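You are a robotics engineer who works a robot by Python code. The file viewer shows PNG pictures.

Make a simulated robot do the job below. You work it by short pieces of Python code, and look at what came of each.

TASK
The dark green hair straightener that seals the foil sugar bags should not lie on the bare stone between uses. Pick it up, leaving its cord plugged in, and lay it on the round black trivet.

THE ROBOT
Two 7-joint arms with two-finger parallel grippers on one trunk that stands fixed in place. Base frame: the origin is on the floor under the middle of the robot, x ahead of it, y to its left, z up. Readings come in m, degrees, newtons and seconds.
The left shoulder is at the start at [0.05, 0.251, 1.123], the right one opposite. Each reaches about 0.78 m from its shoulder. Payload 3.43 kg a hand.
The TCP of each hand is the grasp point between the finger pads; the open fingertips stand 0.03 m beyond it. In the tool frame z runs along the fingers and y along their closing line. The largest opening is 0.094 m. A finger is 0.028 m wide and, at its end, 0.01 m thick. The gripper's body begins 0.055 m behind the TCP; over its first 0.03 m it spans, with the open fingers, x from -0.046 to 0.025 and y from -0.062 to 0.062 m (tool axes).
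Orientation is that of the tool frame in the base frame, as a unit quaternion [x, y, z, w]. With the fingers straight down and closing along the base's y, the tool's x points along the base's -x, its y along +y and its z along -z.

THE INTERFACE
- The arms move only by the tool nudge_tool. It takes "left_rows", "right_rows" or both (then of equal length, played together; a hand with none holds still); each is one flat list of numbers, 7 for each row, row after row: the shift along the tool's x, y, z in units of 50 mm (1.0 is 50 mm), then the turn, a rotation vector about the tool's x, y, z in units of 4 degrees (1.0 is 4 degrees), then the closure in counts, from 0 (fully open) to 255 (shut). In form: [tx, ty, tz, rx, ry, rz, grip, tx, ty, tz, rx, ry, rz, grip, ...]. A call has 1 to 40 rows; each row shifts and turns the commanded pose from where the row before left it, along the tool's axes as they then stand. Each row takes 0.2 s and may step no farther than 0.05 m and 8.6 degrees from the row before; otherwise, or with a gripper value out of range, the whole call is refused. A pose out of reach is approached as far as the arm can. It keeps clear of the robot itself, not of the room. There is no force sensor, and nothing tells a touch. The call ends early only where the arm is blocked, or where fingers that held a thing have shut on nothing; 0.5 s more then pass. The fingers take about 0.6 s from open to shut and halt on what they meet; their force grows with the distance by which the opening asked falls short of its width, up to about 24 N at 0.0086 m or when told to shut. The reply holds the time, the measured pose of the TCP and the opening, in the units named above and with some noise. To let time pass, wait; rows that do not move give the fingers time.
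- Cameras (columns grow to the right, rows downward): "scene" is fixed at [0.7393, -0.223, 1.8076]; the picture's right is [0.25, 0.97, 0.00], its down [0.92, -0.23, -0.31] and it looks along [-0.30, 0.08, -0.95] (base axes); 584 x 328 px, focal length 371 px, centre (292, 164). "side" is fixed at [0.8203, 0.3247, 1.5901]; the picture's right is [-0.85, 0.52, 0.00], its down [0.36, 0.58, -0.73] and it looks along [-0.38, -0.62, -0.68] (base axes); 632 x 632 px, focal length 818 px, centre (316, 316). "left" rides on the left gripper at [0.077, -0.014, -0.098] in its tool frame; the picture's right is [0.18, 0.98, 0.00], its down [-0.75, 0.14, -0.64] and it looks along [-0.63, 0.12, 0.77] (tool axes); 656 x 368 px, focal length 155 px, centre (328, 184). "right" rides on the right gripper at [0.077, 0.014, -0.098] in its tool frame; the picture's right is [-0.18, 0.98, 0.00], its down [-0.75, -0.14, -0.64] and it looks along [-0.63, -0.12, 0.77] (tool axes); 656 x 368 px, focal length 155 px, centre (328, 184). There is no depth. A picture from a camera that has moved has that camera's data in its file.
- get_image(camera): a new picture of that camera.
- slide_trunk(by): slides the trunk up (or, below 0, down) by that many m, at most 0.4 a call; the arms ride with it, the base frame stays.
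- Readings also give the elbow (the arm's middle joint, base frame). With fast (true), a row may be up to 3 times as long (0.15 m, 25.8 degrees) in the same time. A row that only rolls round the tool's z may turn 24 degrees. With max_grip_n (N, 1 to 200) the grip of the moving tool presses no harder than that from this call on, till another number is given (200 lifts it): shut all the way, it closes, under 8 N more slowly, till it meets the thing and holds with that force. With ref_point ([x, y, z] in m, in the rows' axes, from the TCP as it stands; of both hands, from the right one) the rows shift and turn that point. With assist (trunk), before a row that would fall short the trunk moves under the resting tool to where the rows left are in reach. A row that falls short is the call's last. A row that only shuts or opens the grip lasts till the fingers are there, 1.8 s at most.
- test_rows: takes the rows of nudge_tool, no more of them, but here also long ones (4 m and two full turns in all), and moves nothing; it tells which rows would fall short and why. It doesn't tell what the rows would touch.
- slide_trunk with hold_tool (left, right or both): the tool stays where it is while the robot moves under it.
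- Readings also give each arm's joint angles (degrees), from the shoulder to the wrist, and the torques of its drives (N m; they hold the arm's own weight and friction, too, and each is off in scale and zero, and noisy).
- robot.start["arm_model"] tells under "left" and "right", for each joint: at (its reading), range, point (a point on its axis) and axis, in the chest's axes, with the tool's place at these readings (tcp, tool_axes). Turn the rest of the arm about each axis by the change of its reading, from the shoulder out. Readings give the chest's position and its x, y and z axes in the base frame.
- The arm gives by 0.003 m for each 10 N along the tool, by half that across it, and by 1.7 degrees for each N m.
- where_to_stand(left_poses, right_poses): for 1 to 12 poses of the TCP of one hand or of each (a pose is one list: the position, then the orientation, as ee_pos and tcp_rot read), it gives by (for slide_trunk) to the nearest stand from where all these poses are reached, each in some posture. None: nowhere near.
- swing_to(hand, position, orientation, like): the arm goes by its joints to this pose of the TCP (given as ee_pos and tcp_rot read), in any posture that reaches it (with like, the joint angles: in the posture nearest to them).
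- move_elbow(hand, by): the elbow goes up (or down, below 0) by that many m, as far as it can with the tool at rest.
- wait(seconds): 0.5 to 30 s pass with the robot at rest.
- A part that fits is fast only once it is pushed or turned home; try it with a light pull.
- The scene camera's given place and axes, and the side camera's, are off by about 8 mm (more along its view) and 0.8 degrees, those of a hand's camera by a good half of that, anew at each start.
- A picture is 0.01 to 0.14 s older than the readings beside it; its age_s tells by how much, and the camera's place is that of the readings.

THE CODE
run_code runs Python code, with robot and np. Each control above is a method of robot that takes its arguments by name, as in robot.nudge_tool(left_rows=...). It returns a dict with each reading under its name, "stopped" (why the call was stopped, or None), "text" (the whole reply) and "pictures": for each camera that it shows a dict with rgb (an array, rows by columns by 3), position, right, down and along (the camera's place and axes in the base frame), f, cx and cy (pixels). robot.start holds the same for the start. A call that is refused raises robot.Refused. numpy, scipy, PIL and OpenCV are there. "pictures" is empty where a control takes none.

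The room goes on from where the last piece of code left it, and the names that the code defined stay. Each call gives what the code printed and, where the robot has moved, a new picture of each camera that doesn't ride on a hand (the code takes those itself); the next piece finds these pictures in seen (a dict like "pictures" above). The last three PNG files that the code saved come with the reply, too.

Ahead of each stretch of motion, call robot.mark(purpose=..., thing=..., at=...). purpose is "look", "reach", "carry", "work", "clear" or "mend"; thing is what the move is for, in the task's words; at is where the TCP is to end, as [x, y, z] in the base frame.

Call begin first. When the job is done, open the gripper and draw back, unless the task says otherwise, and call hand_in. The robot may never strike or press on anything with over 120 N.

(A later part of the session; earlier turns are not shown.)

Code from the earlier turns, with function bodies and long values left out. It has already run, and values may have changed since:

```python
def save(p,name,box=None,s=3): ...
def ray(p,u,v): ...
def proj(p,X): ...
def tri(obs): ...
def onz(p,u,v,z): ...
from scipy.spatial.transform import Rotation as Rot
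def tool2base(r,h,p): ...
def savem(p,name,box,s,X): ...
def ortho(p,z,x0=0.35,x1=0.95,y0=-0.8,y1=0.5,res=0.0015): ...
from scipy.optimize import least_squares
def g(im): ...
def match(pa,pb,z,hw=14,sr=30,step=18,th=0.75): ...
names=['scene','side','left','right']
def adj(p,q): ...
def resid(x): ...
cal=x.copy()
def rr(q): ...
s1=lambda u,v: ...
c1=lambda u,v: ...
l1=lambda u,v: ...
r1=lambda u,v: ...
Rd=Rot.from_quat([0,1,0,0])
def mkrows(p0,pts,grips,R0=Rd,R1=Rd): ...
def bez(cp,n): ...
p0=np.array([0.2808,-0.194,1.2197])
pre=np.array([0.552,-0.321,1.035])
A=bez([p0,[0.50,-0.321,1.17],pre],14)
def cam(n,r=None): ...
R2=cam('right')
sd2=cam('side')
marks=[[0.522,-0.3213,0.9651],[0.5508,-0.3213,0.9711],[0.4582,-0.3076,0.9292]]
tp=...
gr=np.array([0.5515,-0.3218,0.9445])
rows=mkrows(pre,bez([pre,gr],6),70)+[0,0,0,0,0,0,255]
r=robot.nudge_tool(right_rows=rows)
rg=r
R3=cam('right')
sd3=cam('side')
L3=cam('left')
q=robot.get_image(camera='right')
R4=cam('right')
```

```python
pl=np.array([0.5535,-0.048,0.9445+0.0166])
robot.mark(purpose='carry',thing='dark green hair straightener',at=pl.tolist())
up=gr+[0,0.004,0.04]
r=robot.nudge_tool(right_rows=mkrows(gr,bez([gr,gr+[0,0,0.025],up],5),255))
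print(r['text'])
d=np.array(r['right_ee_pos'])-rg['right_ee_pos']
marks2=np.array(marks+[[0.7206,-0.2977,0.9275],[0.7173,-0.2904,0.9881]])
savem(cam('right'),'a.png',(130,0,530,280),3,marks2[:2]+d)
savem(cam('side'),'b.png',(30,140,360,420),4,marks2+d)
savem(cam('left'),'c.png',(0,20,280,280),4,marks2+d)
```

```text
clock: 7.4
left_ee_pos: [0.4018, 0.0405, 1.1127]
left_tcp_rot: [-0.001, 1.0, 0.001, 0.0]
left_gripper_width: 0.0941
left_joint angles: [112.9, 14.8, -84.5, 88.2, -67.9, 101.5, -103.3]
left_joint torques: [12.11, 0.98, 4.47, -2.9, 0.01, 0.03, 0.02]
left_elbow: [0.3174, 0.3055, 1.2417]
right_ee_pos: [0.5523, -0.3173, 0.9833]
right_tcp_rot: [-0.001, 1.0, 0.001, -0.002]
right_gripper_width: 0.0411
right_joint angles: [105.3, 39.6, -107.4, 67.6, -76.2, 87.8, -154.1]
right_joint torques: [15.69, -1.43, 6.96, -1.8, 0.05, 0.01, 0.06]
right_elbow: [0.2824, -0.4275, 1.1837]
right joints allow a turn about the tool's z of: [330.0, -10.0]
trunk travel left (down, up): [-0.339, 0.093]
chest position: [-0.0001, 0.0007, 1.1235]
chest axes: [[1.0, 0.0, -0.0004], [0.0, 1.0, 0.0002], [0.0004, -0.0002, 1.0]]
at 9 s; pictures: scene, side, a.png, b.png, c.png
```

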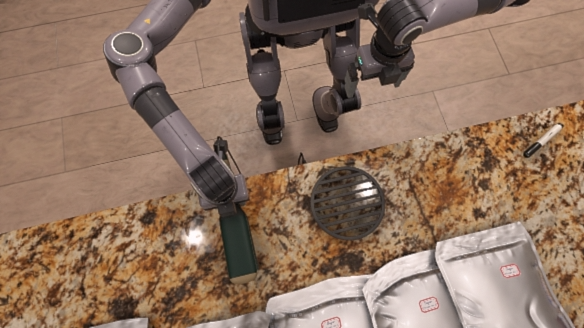

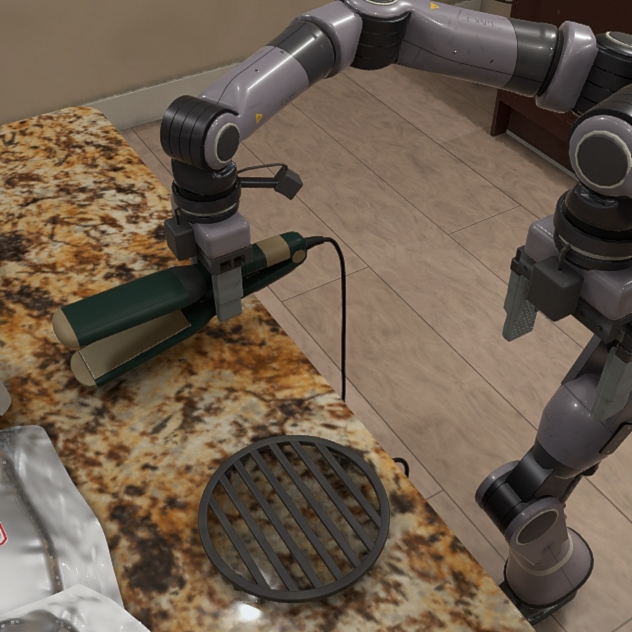

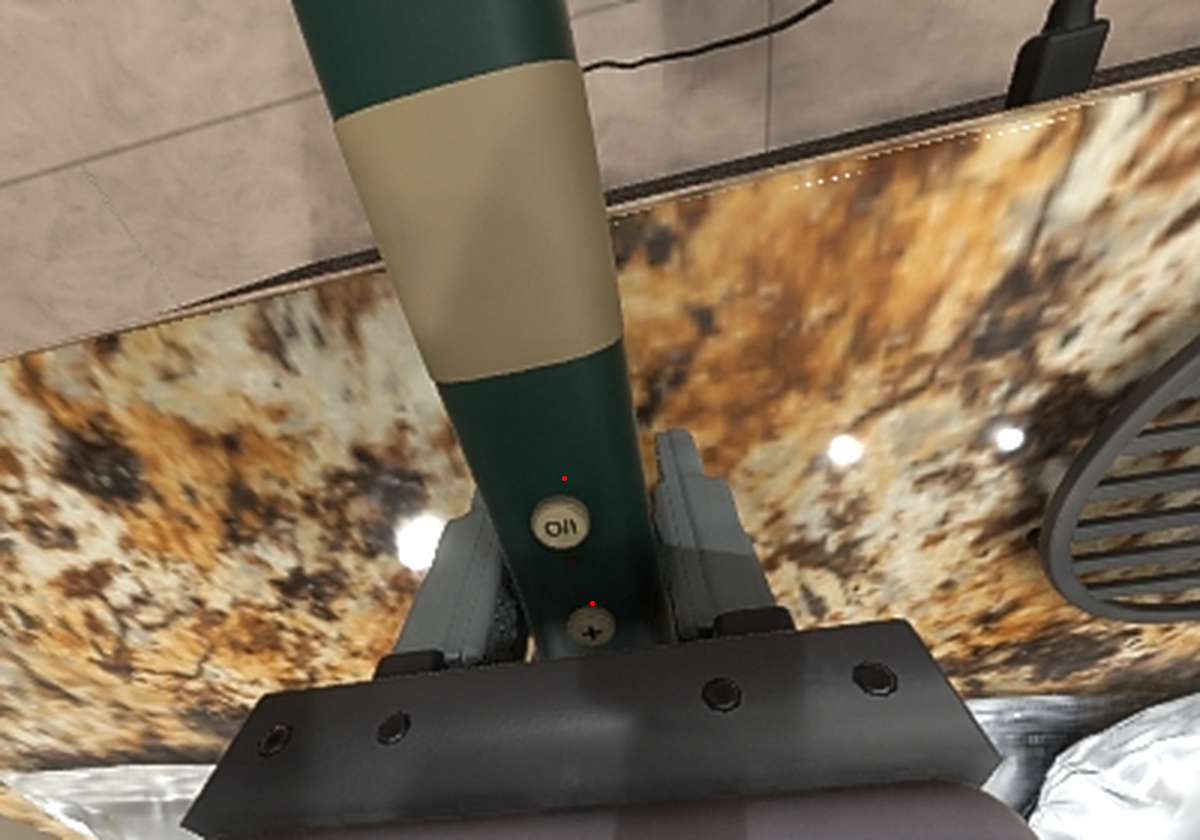

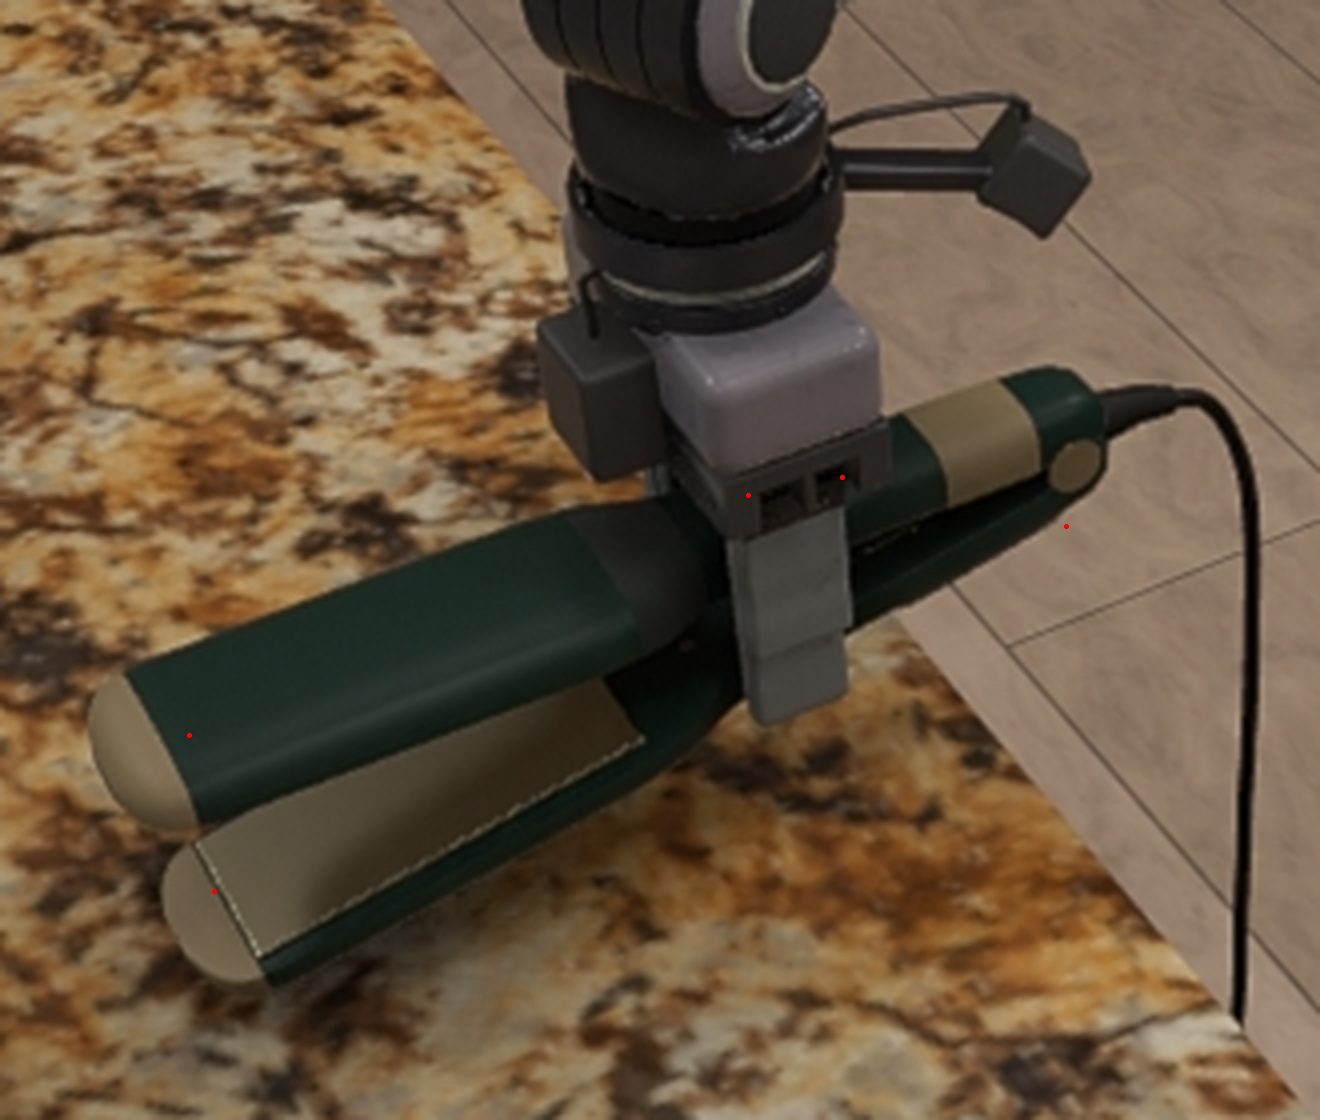

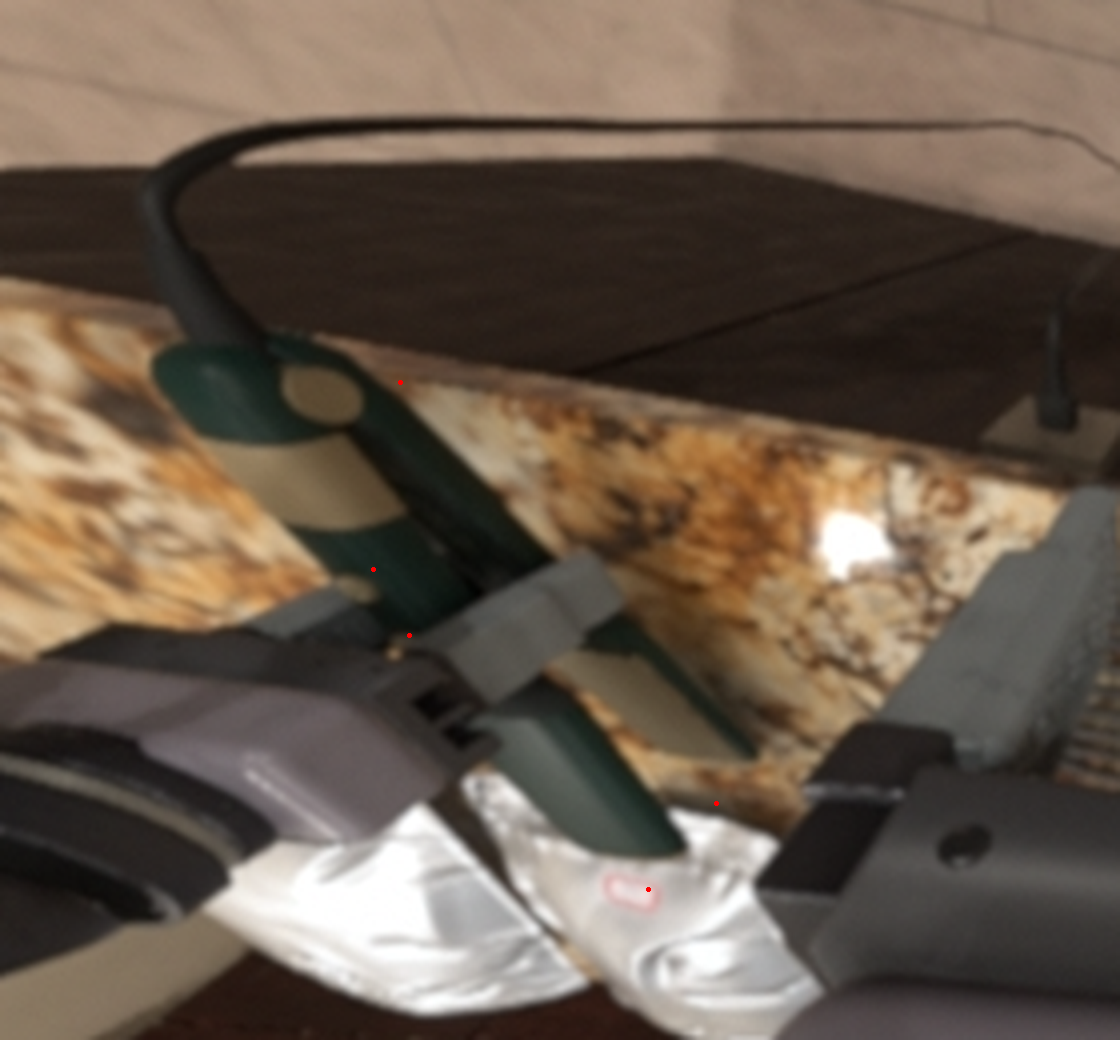

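```python
Rn,sdn,Ln=cam('right'),cam('side'),cam('left')
obs=[(2,sdn,30+1074/4,140+466/4),(2,Ln,322/4,20+395/4),(3,sdn,30+261/4,140+955/4),(4,sdn,30+200/4,140+826/4),(0,Ln,354/4,20+588/4),(0,Rn,130+(561+12)/3,(523-10)/3),(1,Rn,130+(591+12)/3,(627-4)/3)]
def f(q):
    Ry=Rot.from_rotvec([0,q[2],0]);pv=np.array([q[0],0,q[1]])
    X=Ry.apply(marks2-pv)+pv+d
    return np.concatenate([proj(p,X[i])-[u,v] for i,p,u,v in obs])
s=least_squares(f,[0.56,0.93,0.2]);print(s.x,np.degrees(s.x[2]),s.fun)
pv=np.array([s.x[0],0,s.x[1]]);print(Rot.from_rotvec([0,s.x[2],0]).apply(np.array([0.73,-0.32,0.91])-pv)+pv+d)
```

```text
[0.5657 0.9533 0.1934] 11.078564895071555 [-0.1463  0.3098  0.8891 -0.6794  0.6872  0.2724 -0.3796  0.1495  0.246
 -0.257  -2.8729  1.1518 -2.9386  0.2207]
[ 0.7185 -0.3149  0.9188]
at 9 s; pictures: none, as the robot has not moved
```

```python
gr2=np.array([0.5395,-0.3220,0.9440])
robot.mark(purpose='mend',thing='dark green hair straightener',at=gr2.tolist())
r=robot.nudge_tool(right_rows=mkrows(up,bez([up,gr+[0,0,0.025],gr],6),255))
print(r['text'])
savem(cam('right'),'a.png',(130,0,530,280),3,marks2[:2])
savem(cam('side'),'b.png',(30,140,360,420),4,marks2)
```

```text
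clock: 10.8
left_ee_pos: [0.4017, 0.0405, 1.1128]
left_tcp_rot: [-0.001, 1.0, 0.001, 0.0]
left_gripper_width: 0.0941
left_joint angles: [113.0, 14.8, -84.5, 88.0, -67.8, 101.6, -103.3]
left_joint torques: [12.31, -0.08, 4.92, -3.17, 0.0, 0.1, 0.02]
left_elbow: [0.3174, 0.3055, 1.2417]
right_ee_pos: [0.5507, -0.3204, 0.9444]
right_tcp_rot: [0.001, 1.0, 0.001, 0.001]
right_gripper_width: 0.0412
right_joint angles: [102.6, 40.4, -110.1, 69.1, -76.7, 82.3, -153.8]
right_joint torques: [14.48, -1.03, 6.58, -1.77, 0.09, 0.14, -0.02]
right_elbow: [0.2856, -0.4295, 1.1685]
right joints allow a turn about the tool's z of: [330.0, -20.0]
trunk travel left (down, up): [-0.339, 0.093]
chest position: [0.0, 0.0001, 1.1228]
chest axes: [[1.0, 0.0, -0.0003], [0.0, 1.0, 0.0002], [0.0003, -0.0002, 1.0]]
at 11 s; pictures: scene, side, a.png, b.png
```

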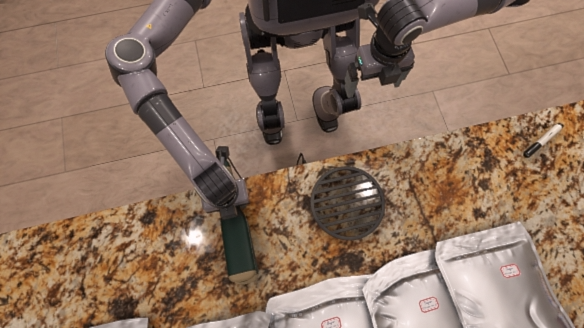

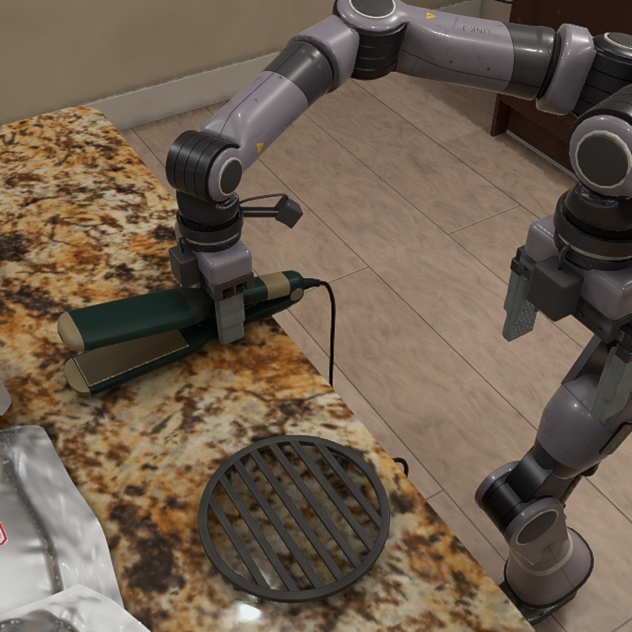

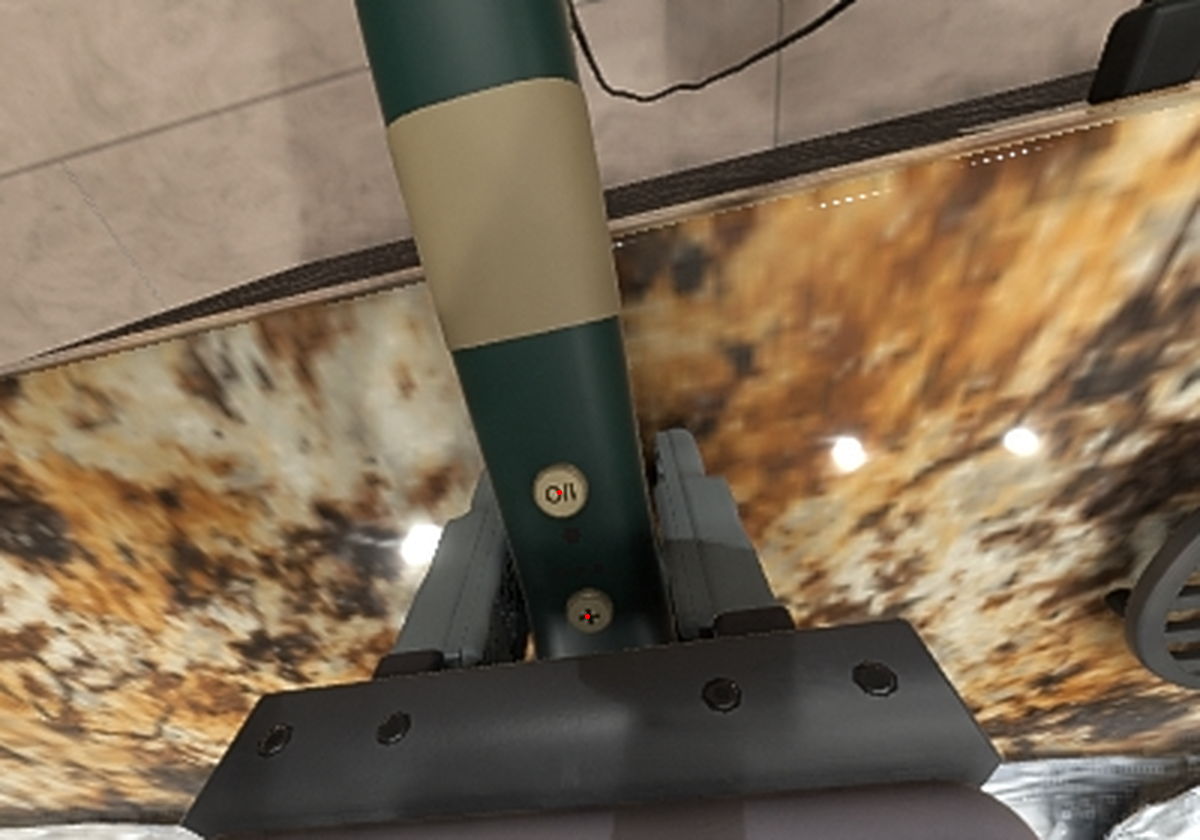

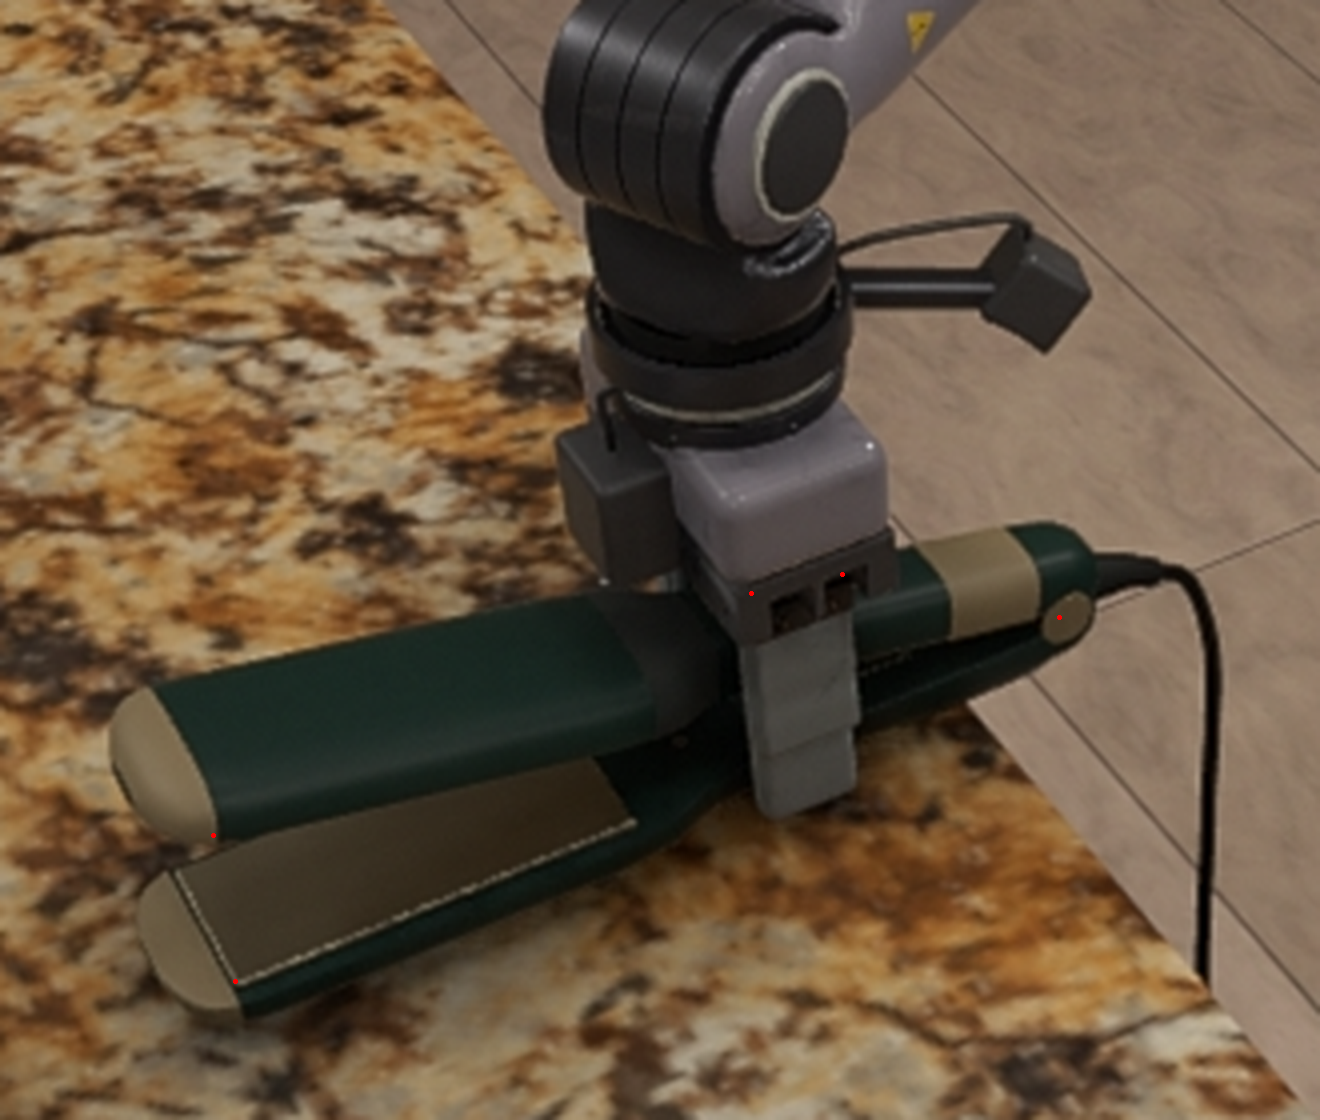

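```python
gr2=gr+[-0.011,0,-0.0005]
rows=[0,0,0,0,0,0,110]+mkrows(gr,bez([gr,gr2],2),110)+[0,0,0,0,0,0,255]
r=robot.nudge_tool(right_rows=rows);rg=r
print(r['text'])
savem(cam('right'),'a.png',(130,0,530,280),3,marks2[:2])
savem(cam('side'),'b.png',(30,140,360,420),4,marks2)
```

```text
clock: 14.3
left_ee_pos: [0.4015, 0.0407, 1.1128]
left_tcp_rot: [-0.001, 1.0, 0.001, 0.0]
left_gripper_width: 0.0941
left_joint angles: [113.0, 14.8, -84.5, 88.0, -67.8, 101.6, -103.3]
left_joint torques: [12.49, 0.36, 4.57, -3.08, -0.01, 0.13, 0.01]
left_elbow: [0.3174, 0.3055, 1.2417]
right_ee_pos: [0.5401, -0.3218, 0.9433]
right_tcp_rot: [0.001, 1.0, 0.001, 0.001]
right_gripper_width: 0.0402
right_joint angles: [103.1, 42.3, -110.2, 72.7, -77.2, 82.1, -152.2]
right_joint torques: [12.66, -1.45, 5.86, -1.52, -0.02, 0.1, 0.06]
right_elbow: [0.2772, -0.4367, 1.1695]
right joints allow a turn about the tool's z of: [330.0, -20.0]
trunk travel left (down, up): [-0.339, 0.093]
chest position: [-0.0002, 0.0003, 1.1228]
chest axes: [[1.0, 0.0, 0.0], [0.0, 1.0, 0.0], [0.0, 0.0, 1.0]]
at 14 s; pictures: scene, side, a.png, b.png
```

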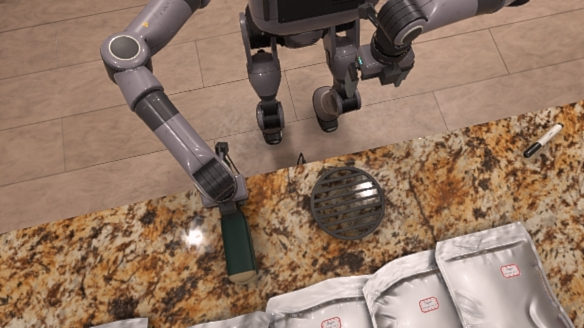

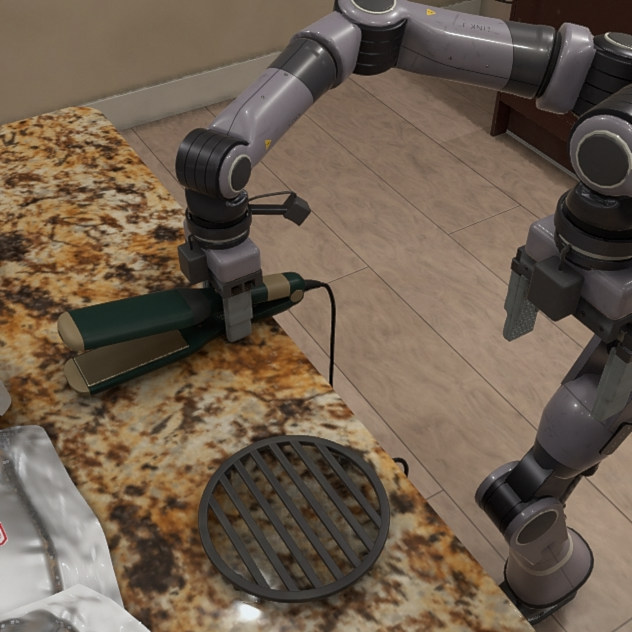

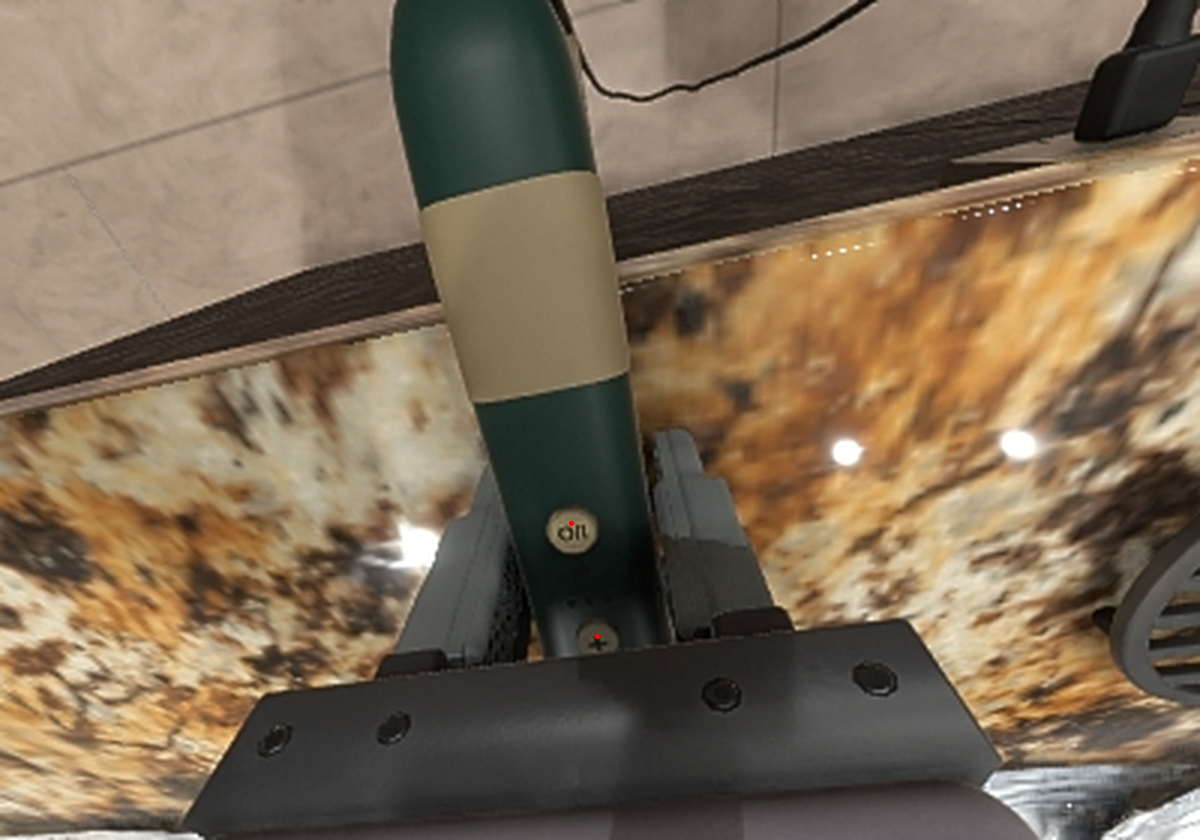

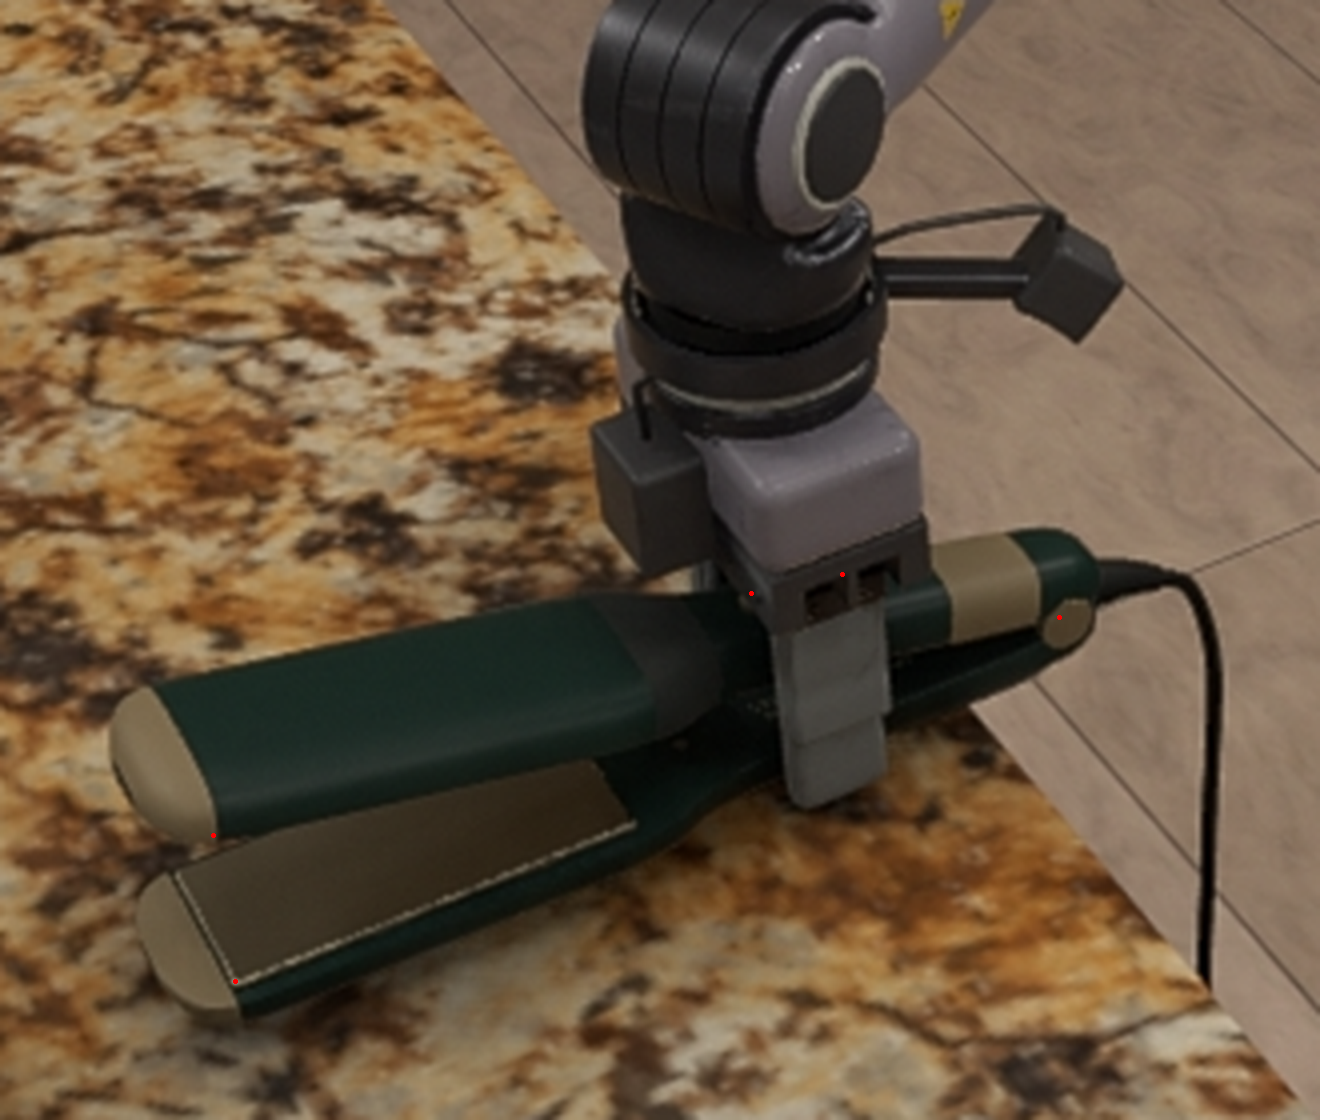

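```python
Rp=Rot.from_euler('y',-7,degrees=True)*Rd
print(Rp.apply([0,0,1]))
gr3=np.array([0.596,-0.3215,0.9450])
pl=np.array([0.596,-0.048,0.9450+0.0166])
up=gr3+[0,0.004,0.04]
rows=mkrows(gr2,bez([gr2,gr3],4),50,Rd,Rp)+mkrows(gr3,bez([gr3,up],3)+bez([up,up+[0,0.02,0.03],pl+[0,0,0.07],pl+[0,0,0.015]],12)+[pl]+bez([pl,pl+[-0.012,0,0.1],pl+[-0.05,-0.06,0.15]],8),255,Rp,Rp)
print(robot.test_rows(right_rows=rows)['text'])
```

```text
[ 0.1219  0.     -0.9925]
every row is in reach
at 14 s; pictures: scene, side
```

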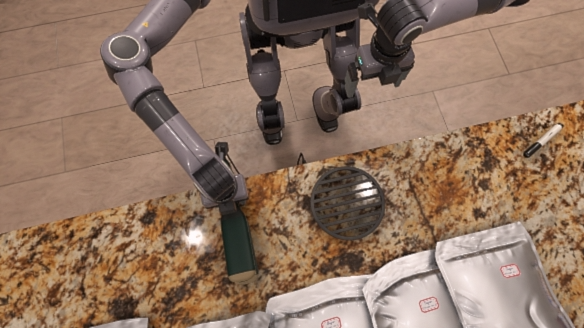

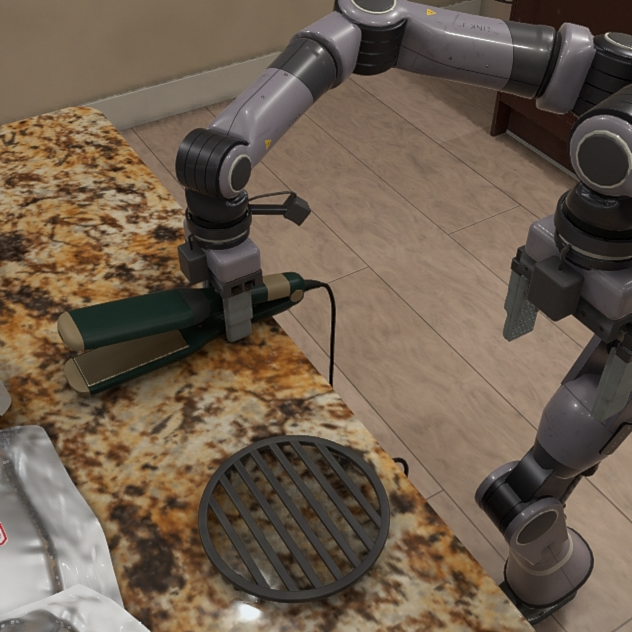

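```python
gr3=np.array([0.5975,-0.3215,0.9450])
robot.mark(purpose='mend',thing='dark green hair straightener',at=gr3.tolist())
rows=[0,0,0,0,0,0,50]+mkrows(gr2,bez([gr2,(gr2+gr3)/2+[0,0,0.008],gr3],5),50,Rd,Rp)+[0,0,0,0,0,0,255]
r=robot.nudge_tool(right_rows=rows);rg=r
print(r['text'])
Rg,sdg,Lg=cam('right'),cam('side'),cam('left')
savem(Rg,'a.png',(130,0,530,280),3,marks2[:2])
savem(sdg,'b.png',(30,140,360,420),4,marks2)
```

```text
clock: 17.2
left_ee_pos: [0.4015, 0.0407, 1.1128]
left_tcp_rot: [-0.001, 1.0, 0.001, 0.0]
left_gripper_width: 0.0941
left_joint angles: [113.0, 14.8, -84.5, 88.0, -67.8, 101.6, -103.3]
left_joint torques: [12.13, 1.1, 4.49, -2.42, -0.02, 0.1, -0.01]
left_elbow: [0.3174, 0.3055, 1.2417]
right_ee_pos: [0.5979, -0.3203, 0.9454]
right_tcp_rot: [0.001, 0.998, -0.001, 0.063]
right_gripper_width: 0.0631
right_joint angles: [100.1, 35.6, -108.2, 59.3, -79.4, 77.1, -157.8]
right_joint torques: [14.33, -1.06, 5.22, -1.35, 0.06, -0.07, 0.05]
right_elbow: [0.3006, -0.4116, 1.1624]
right joints allow a turn about the tool's z of: [330.0, -10.0]
trunk travel left (down, up): [-0.339, 0.093]
chest position: [-0.0002, 0.0003, 1.1228]
chest axes: [[1.0, 0.0, 0.0], [0.0, 1.0, 0.0], [0.0, 0.0, 1.0]]
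at 17 s; pictures: scene, side, a.png, b.png
```

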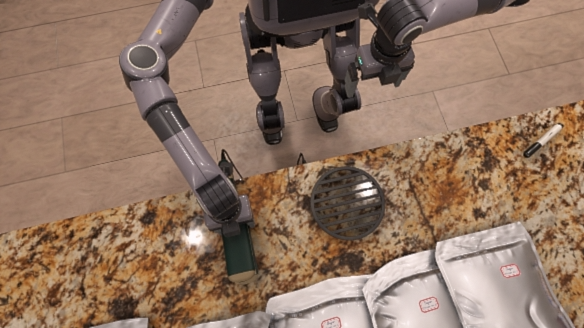

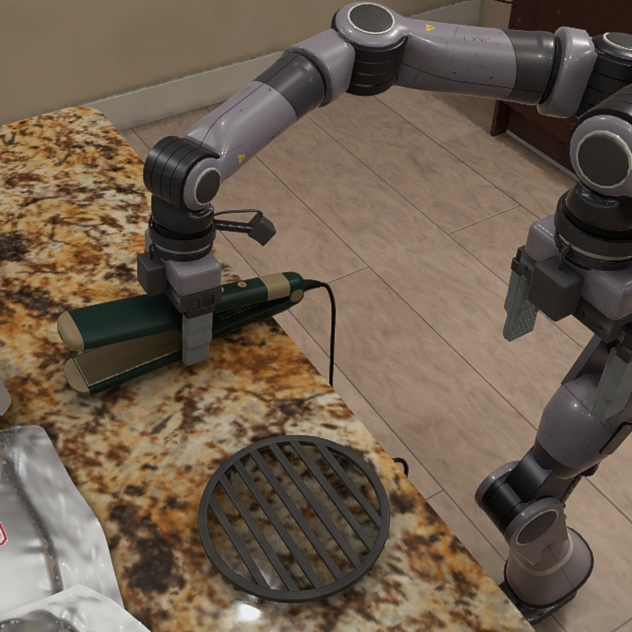

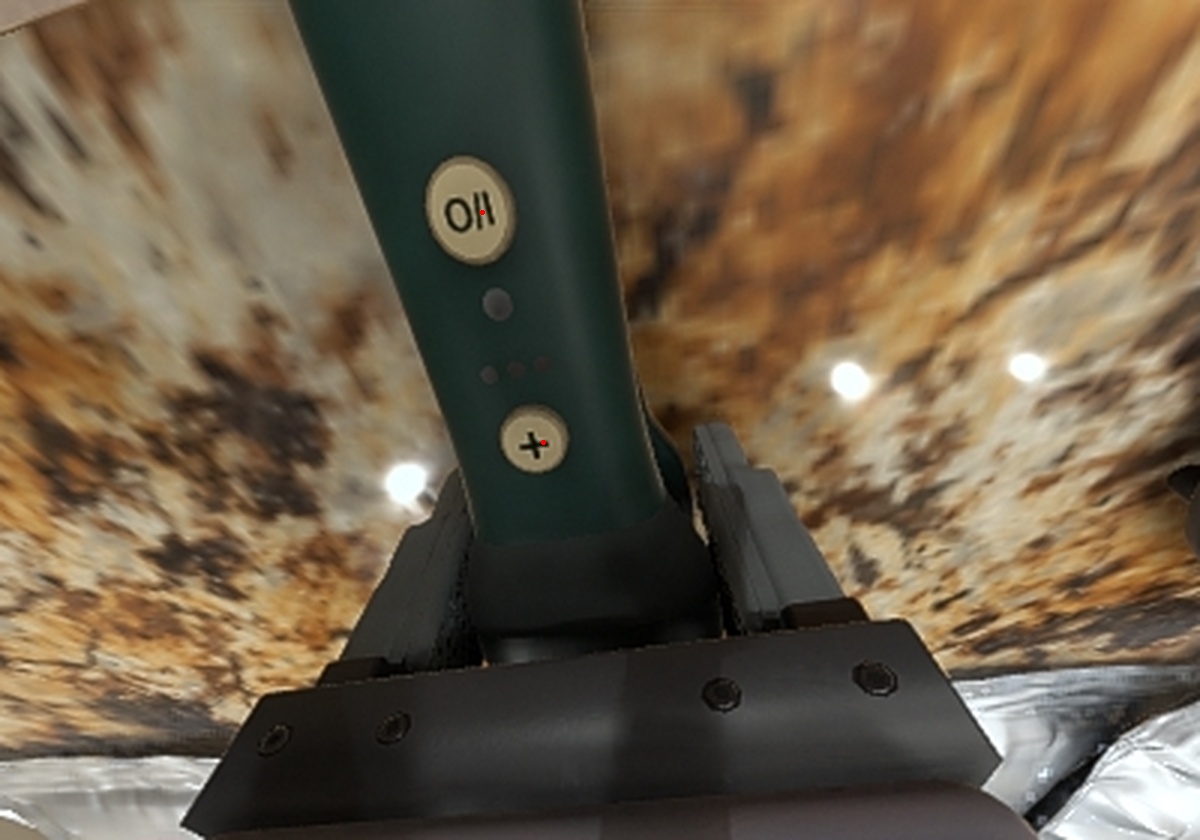

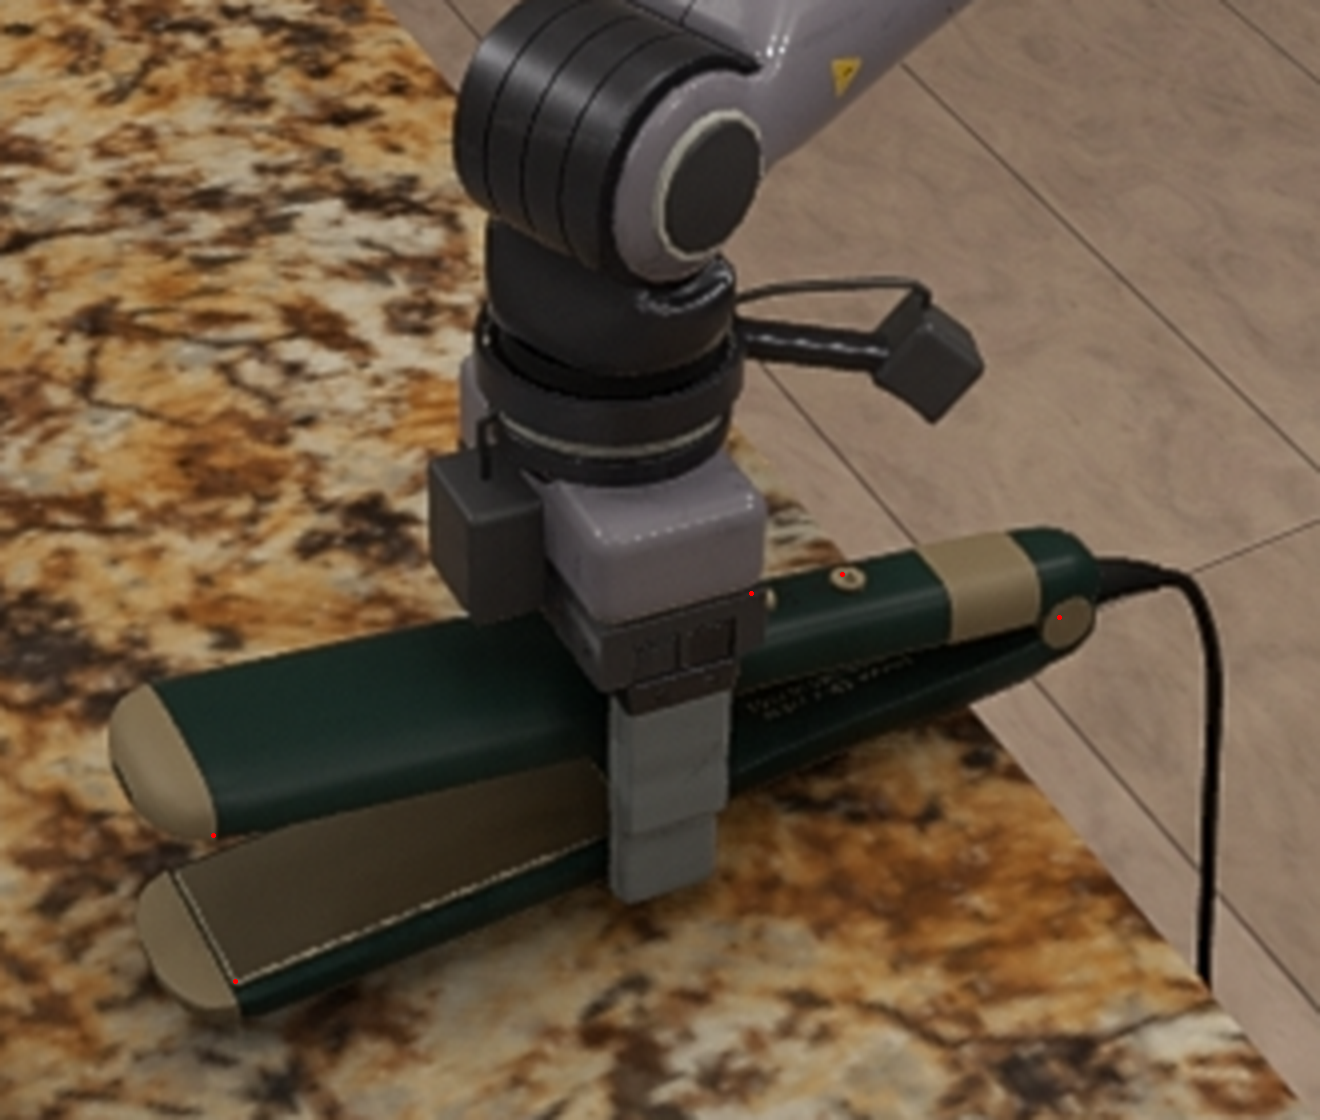

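```python
pl=np.array([0.600,-0.048,0.9450+0.0166])
robot.mark(purpose='carry',thing='dark green hair straightener',at=pl.tolist())
up=gr3+[0,0.012,0.045]
r=robot.nudge_tool(right_rows=mkrows(gr3,bez([gr3,gr3+[0,0,0.03],up],5),255,Rp,Rp))
print(r['text'])
d=np.array(r['right_ee_pos'])-rg['right_ee_pos']
savem(cam('right'),'a.png',(130,0,530,280),3,marks2[:2]+d)
savem(cam('side'),'b.png',(30,140,360,420),4,marks2+d)
```

```text
clock: 18.6
left_ee_pos: [0.4018, 0.0406, 1.1128]
left_tcp_rot: [-0.001, 1.0, 0.001, 0.0]
left_gripper_width: 0.0941
left_joint angles: [113.0, 14.8, -84.5, 88.0, -67.8, 101.6, -103.3]
left_joint torques: [12.14, 0.61, 4.84, -3.29, -0.01, 0.02, 0.03]
left_elbow: [0.3174, 0.3055, 1.2417]
right_ee_pos: [0.5976, -0.3083, 0.9912]
right_tcp_rot: [0.001, 0.998, 0.0, 0.063]
right_gripper_width: 0.0631
right_joint angles: [104.2, 34.4, -106.5, 58.9, -78.4, 82.2, -157.0]
right_joint torques: [15.83, -1.66, 6.25, -1.75, -0.05, -0.13, 0.06]
right_elbow: [0.2984, -0.4038, 1.1823]
right joints allow a turn about the tool's z of: [330.0, -10.0]
trunk travel left (down, up): [-0.339, 0.093]
chest position: [0.0001, 0.0002, 1.1228]
chest axes: [[1.0, 0.0, -0.0003], [0.0, 1.0, 0.0001], [0.0003, -0.0001, 1.0]]
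at 19 s; pictures: scene, side, a.png, b.png
```

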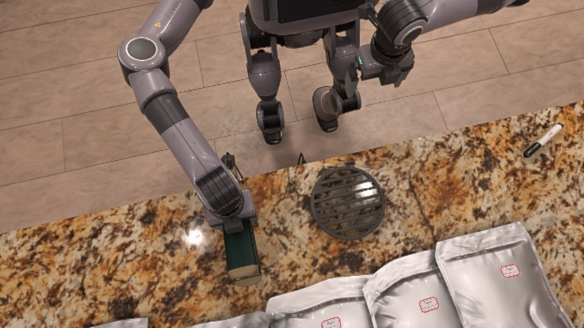

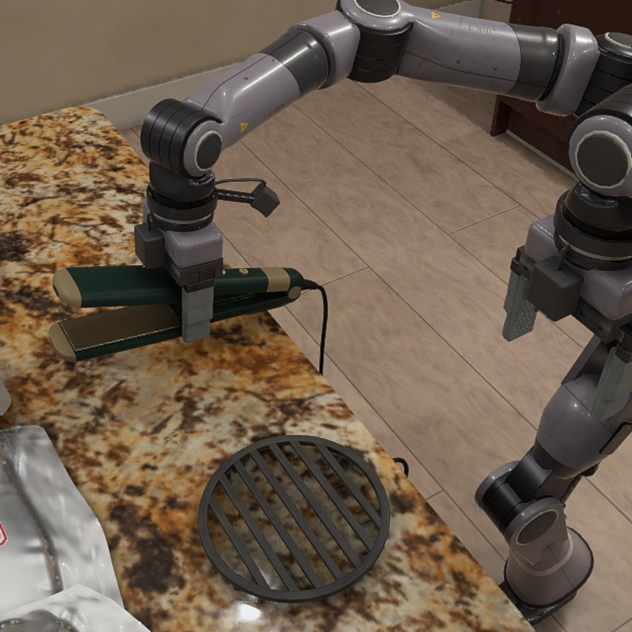

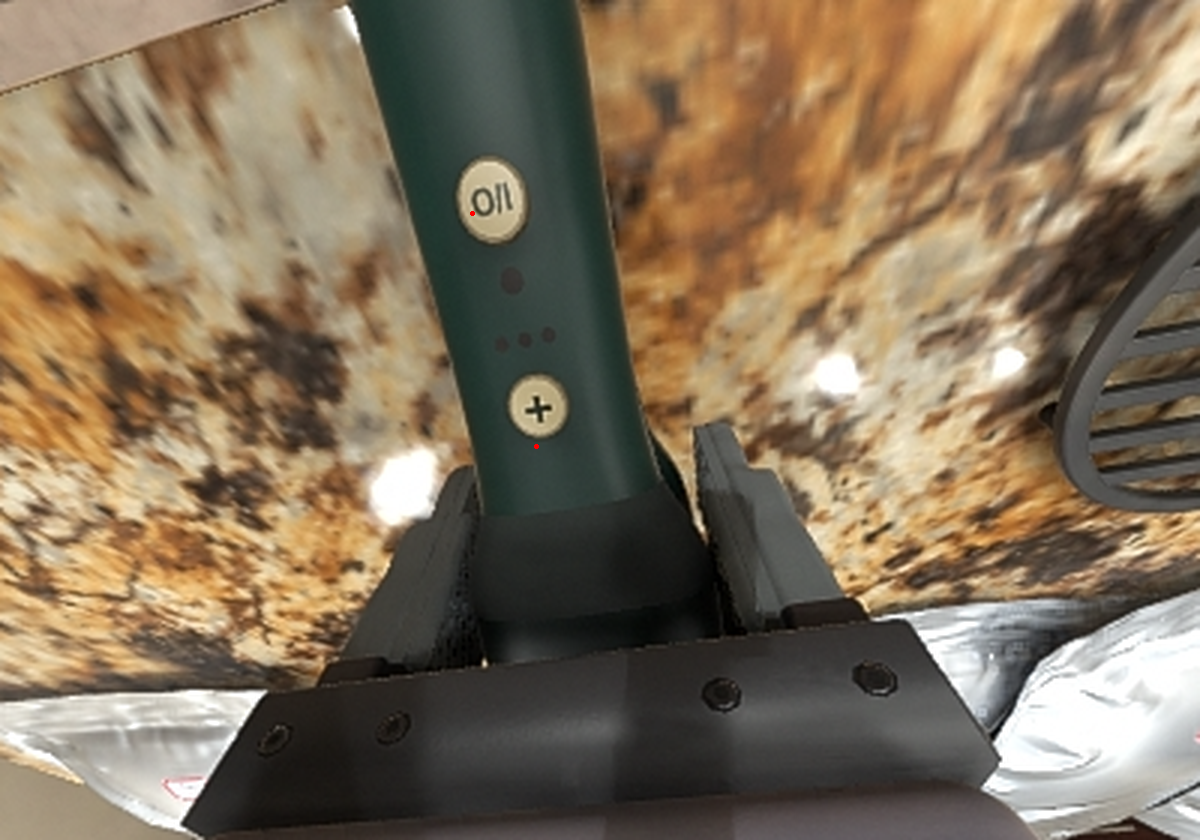

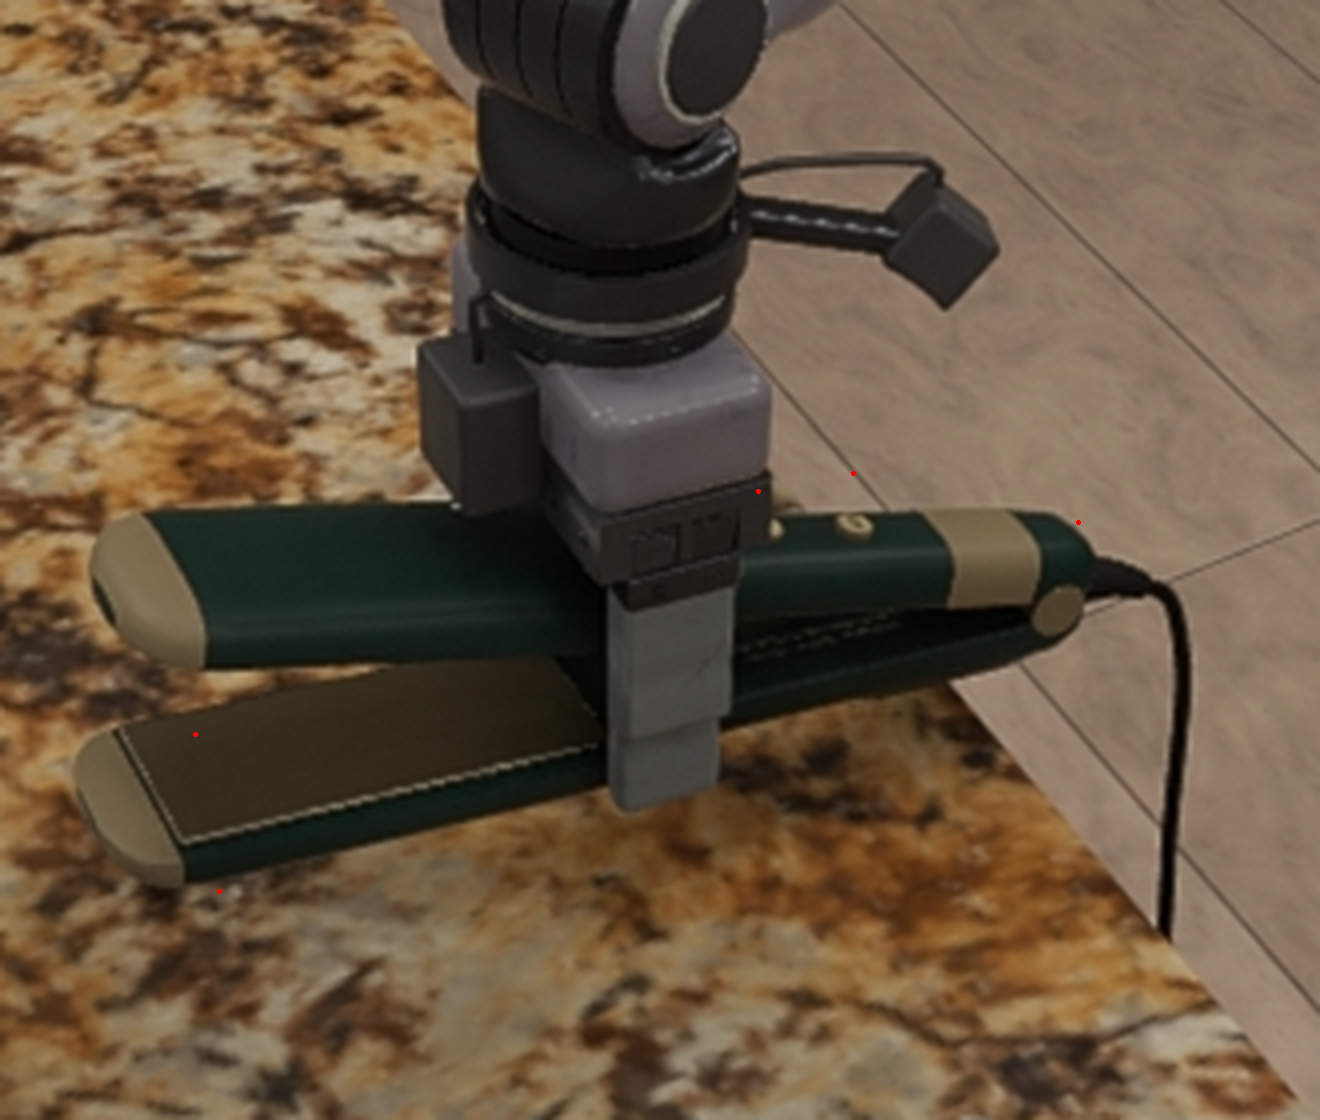

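```python
Rn,sdn,Ln=cam('right'),cam('side'),cam('left')
m3=marks2+[-0.001,0.0005,-0.0005];m3[2,2]-=0.001
obs=[(2,sdn,30+1057/4,140+611/4),(3,sdn,30+186/4,140+841/4),(4,sdn,30+204/4,140+667/4),(0,sdn,30+854/4,140+523/4),(0,Rn,130+(491+8)/3,(199)/3),(1,Rn,130+(538+8)/3,(406)/3)]
def f(q):
    Ry=Rot.from_rotvec([0,q[2],0]);pv=np.array([q[0],0,q[1]])
    X=Ry.apply(m3-pv)+pv+d
    return np.concatenate([proj(p,X[i])-[u,v] for i,p,u,v in obs])
s=least_squares(f,[0.6,0.95,-0.2]);print(s.x,np.degrees(s.x[2]),s.fun)
pv=np.array([s.x[0],0,s.x[1]]);T=lambda X:Rot.from_rotvec([0,s.x[2],0]).apply(np.array(X)-pv)+pv+d
print('bottom',T([[0.45,-0.32,0.91],[0.49,-0.32,0.91],[0.52,-0.32,0.91],[0.73,-0.32,0.91]]))
print('top',T([[0.63,-0.32,0.9865],[0.645,-0.32,0.9895]]),'box',tool2base(r,'right',[-0.046,0,-0.055]))
savem(Ln,'c.png',(0,20,300,300),4,T(m3))
savem(sdn,'b.png',(30,140,360,420),4,T(m3))
for pit in (-7,-3,0,3):
  for px in (0.59,0.60):
    R1=Rot.from_euler('y',pit,degrees=True)*Rd;p=np.array([px,-0.050,0.9616]);h=p+[0,0,0.04]
    print(pit,px,robot.test_rows(right_rows=mkrows(up,bez([up,up+[0,0.03,0.035],h+[0,-0.03,0.03],h],12),255,Rp,R1)+mkrows(h,bez([h,p],3),255,R1,R1))['text'])
```

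```text
[ 0.6066  0.9716 -0.1883] -10.78908507227368 [-1.2415 -0.3045 -0.6159  0.3512 -0.1184  0.0308 -0.4481 -0.1909  0.
 -0.5983 -0.5124 -0.013 ]
bottom [[ 0.464  -0.308   0.9276]
 [ 0.5033 -0.308   0.9351]
 [ 0.5328 -0.308   0.9407]
 [ 0.7391 -0.308   0.98  ]]
top [[ 0.6265 -0.308   1.0364]
 [ 0.6407 -0.308   1.0422]] box [ 0.6363 -0.3084  1.0515]
-7 0.59 every row is in reach
-7 0.6 every row is in reach
-3 0.59 every row is in reach
-3 0.6 every row is in reach
0 0.59 every row is in reach
0 0.6 every row is in reach
3 0.59 every row is in reach
3 0.6 right hand would fall short: row 11 (row 11: joint 4 at its end (1 is at the shoulder); short by 0.015 m and 1.0 degrees; no clear posture reaches the last pose from here; it does with the tool turned by [21.0, -21.0, -1.0] degrees about the base axes; with assist the robot looks for a place from which the rows are in reach)
at 20 s; pictures: scene, side, c.png, b.png
```

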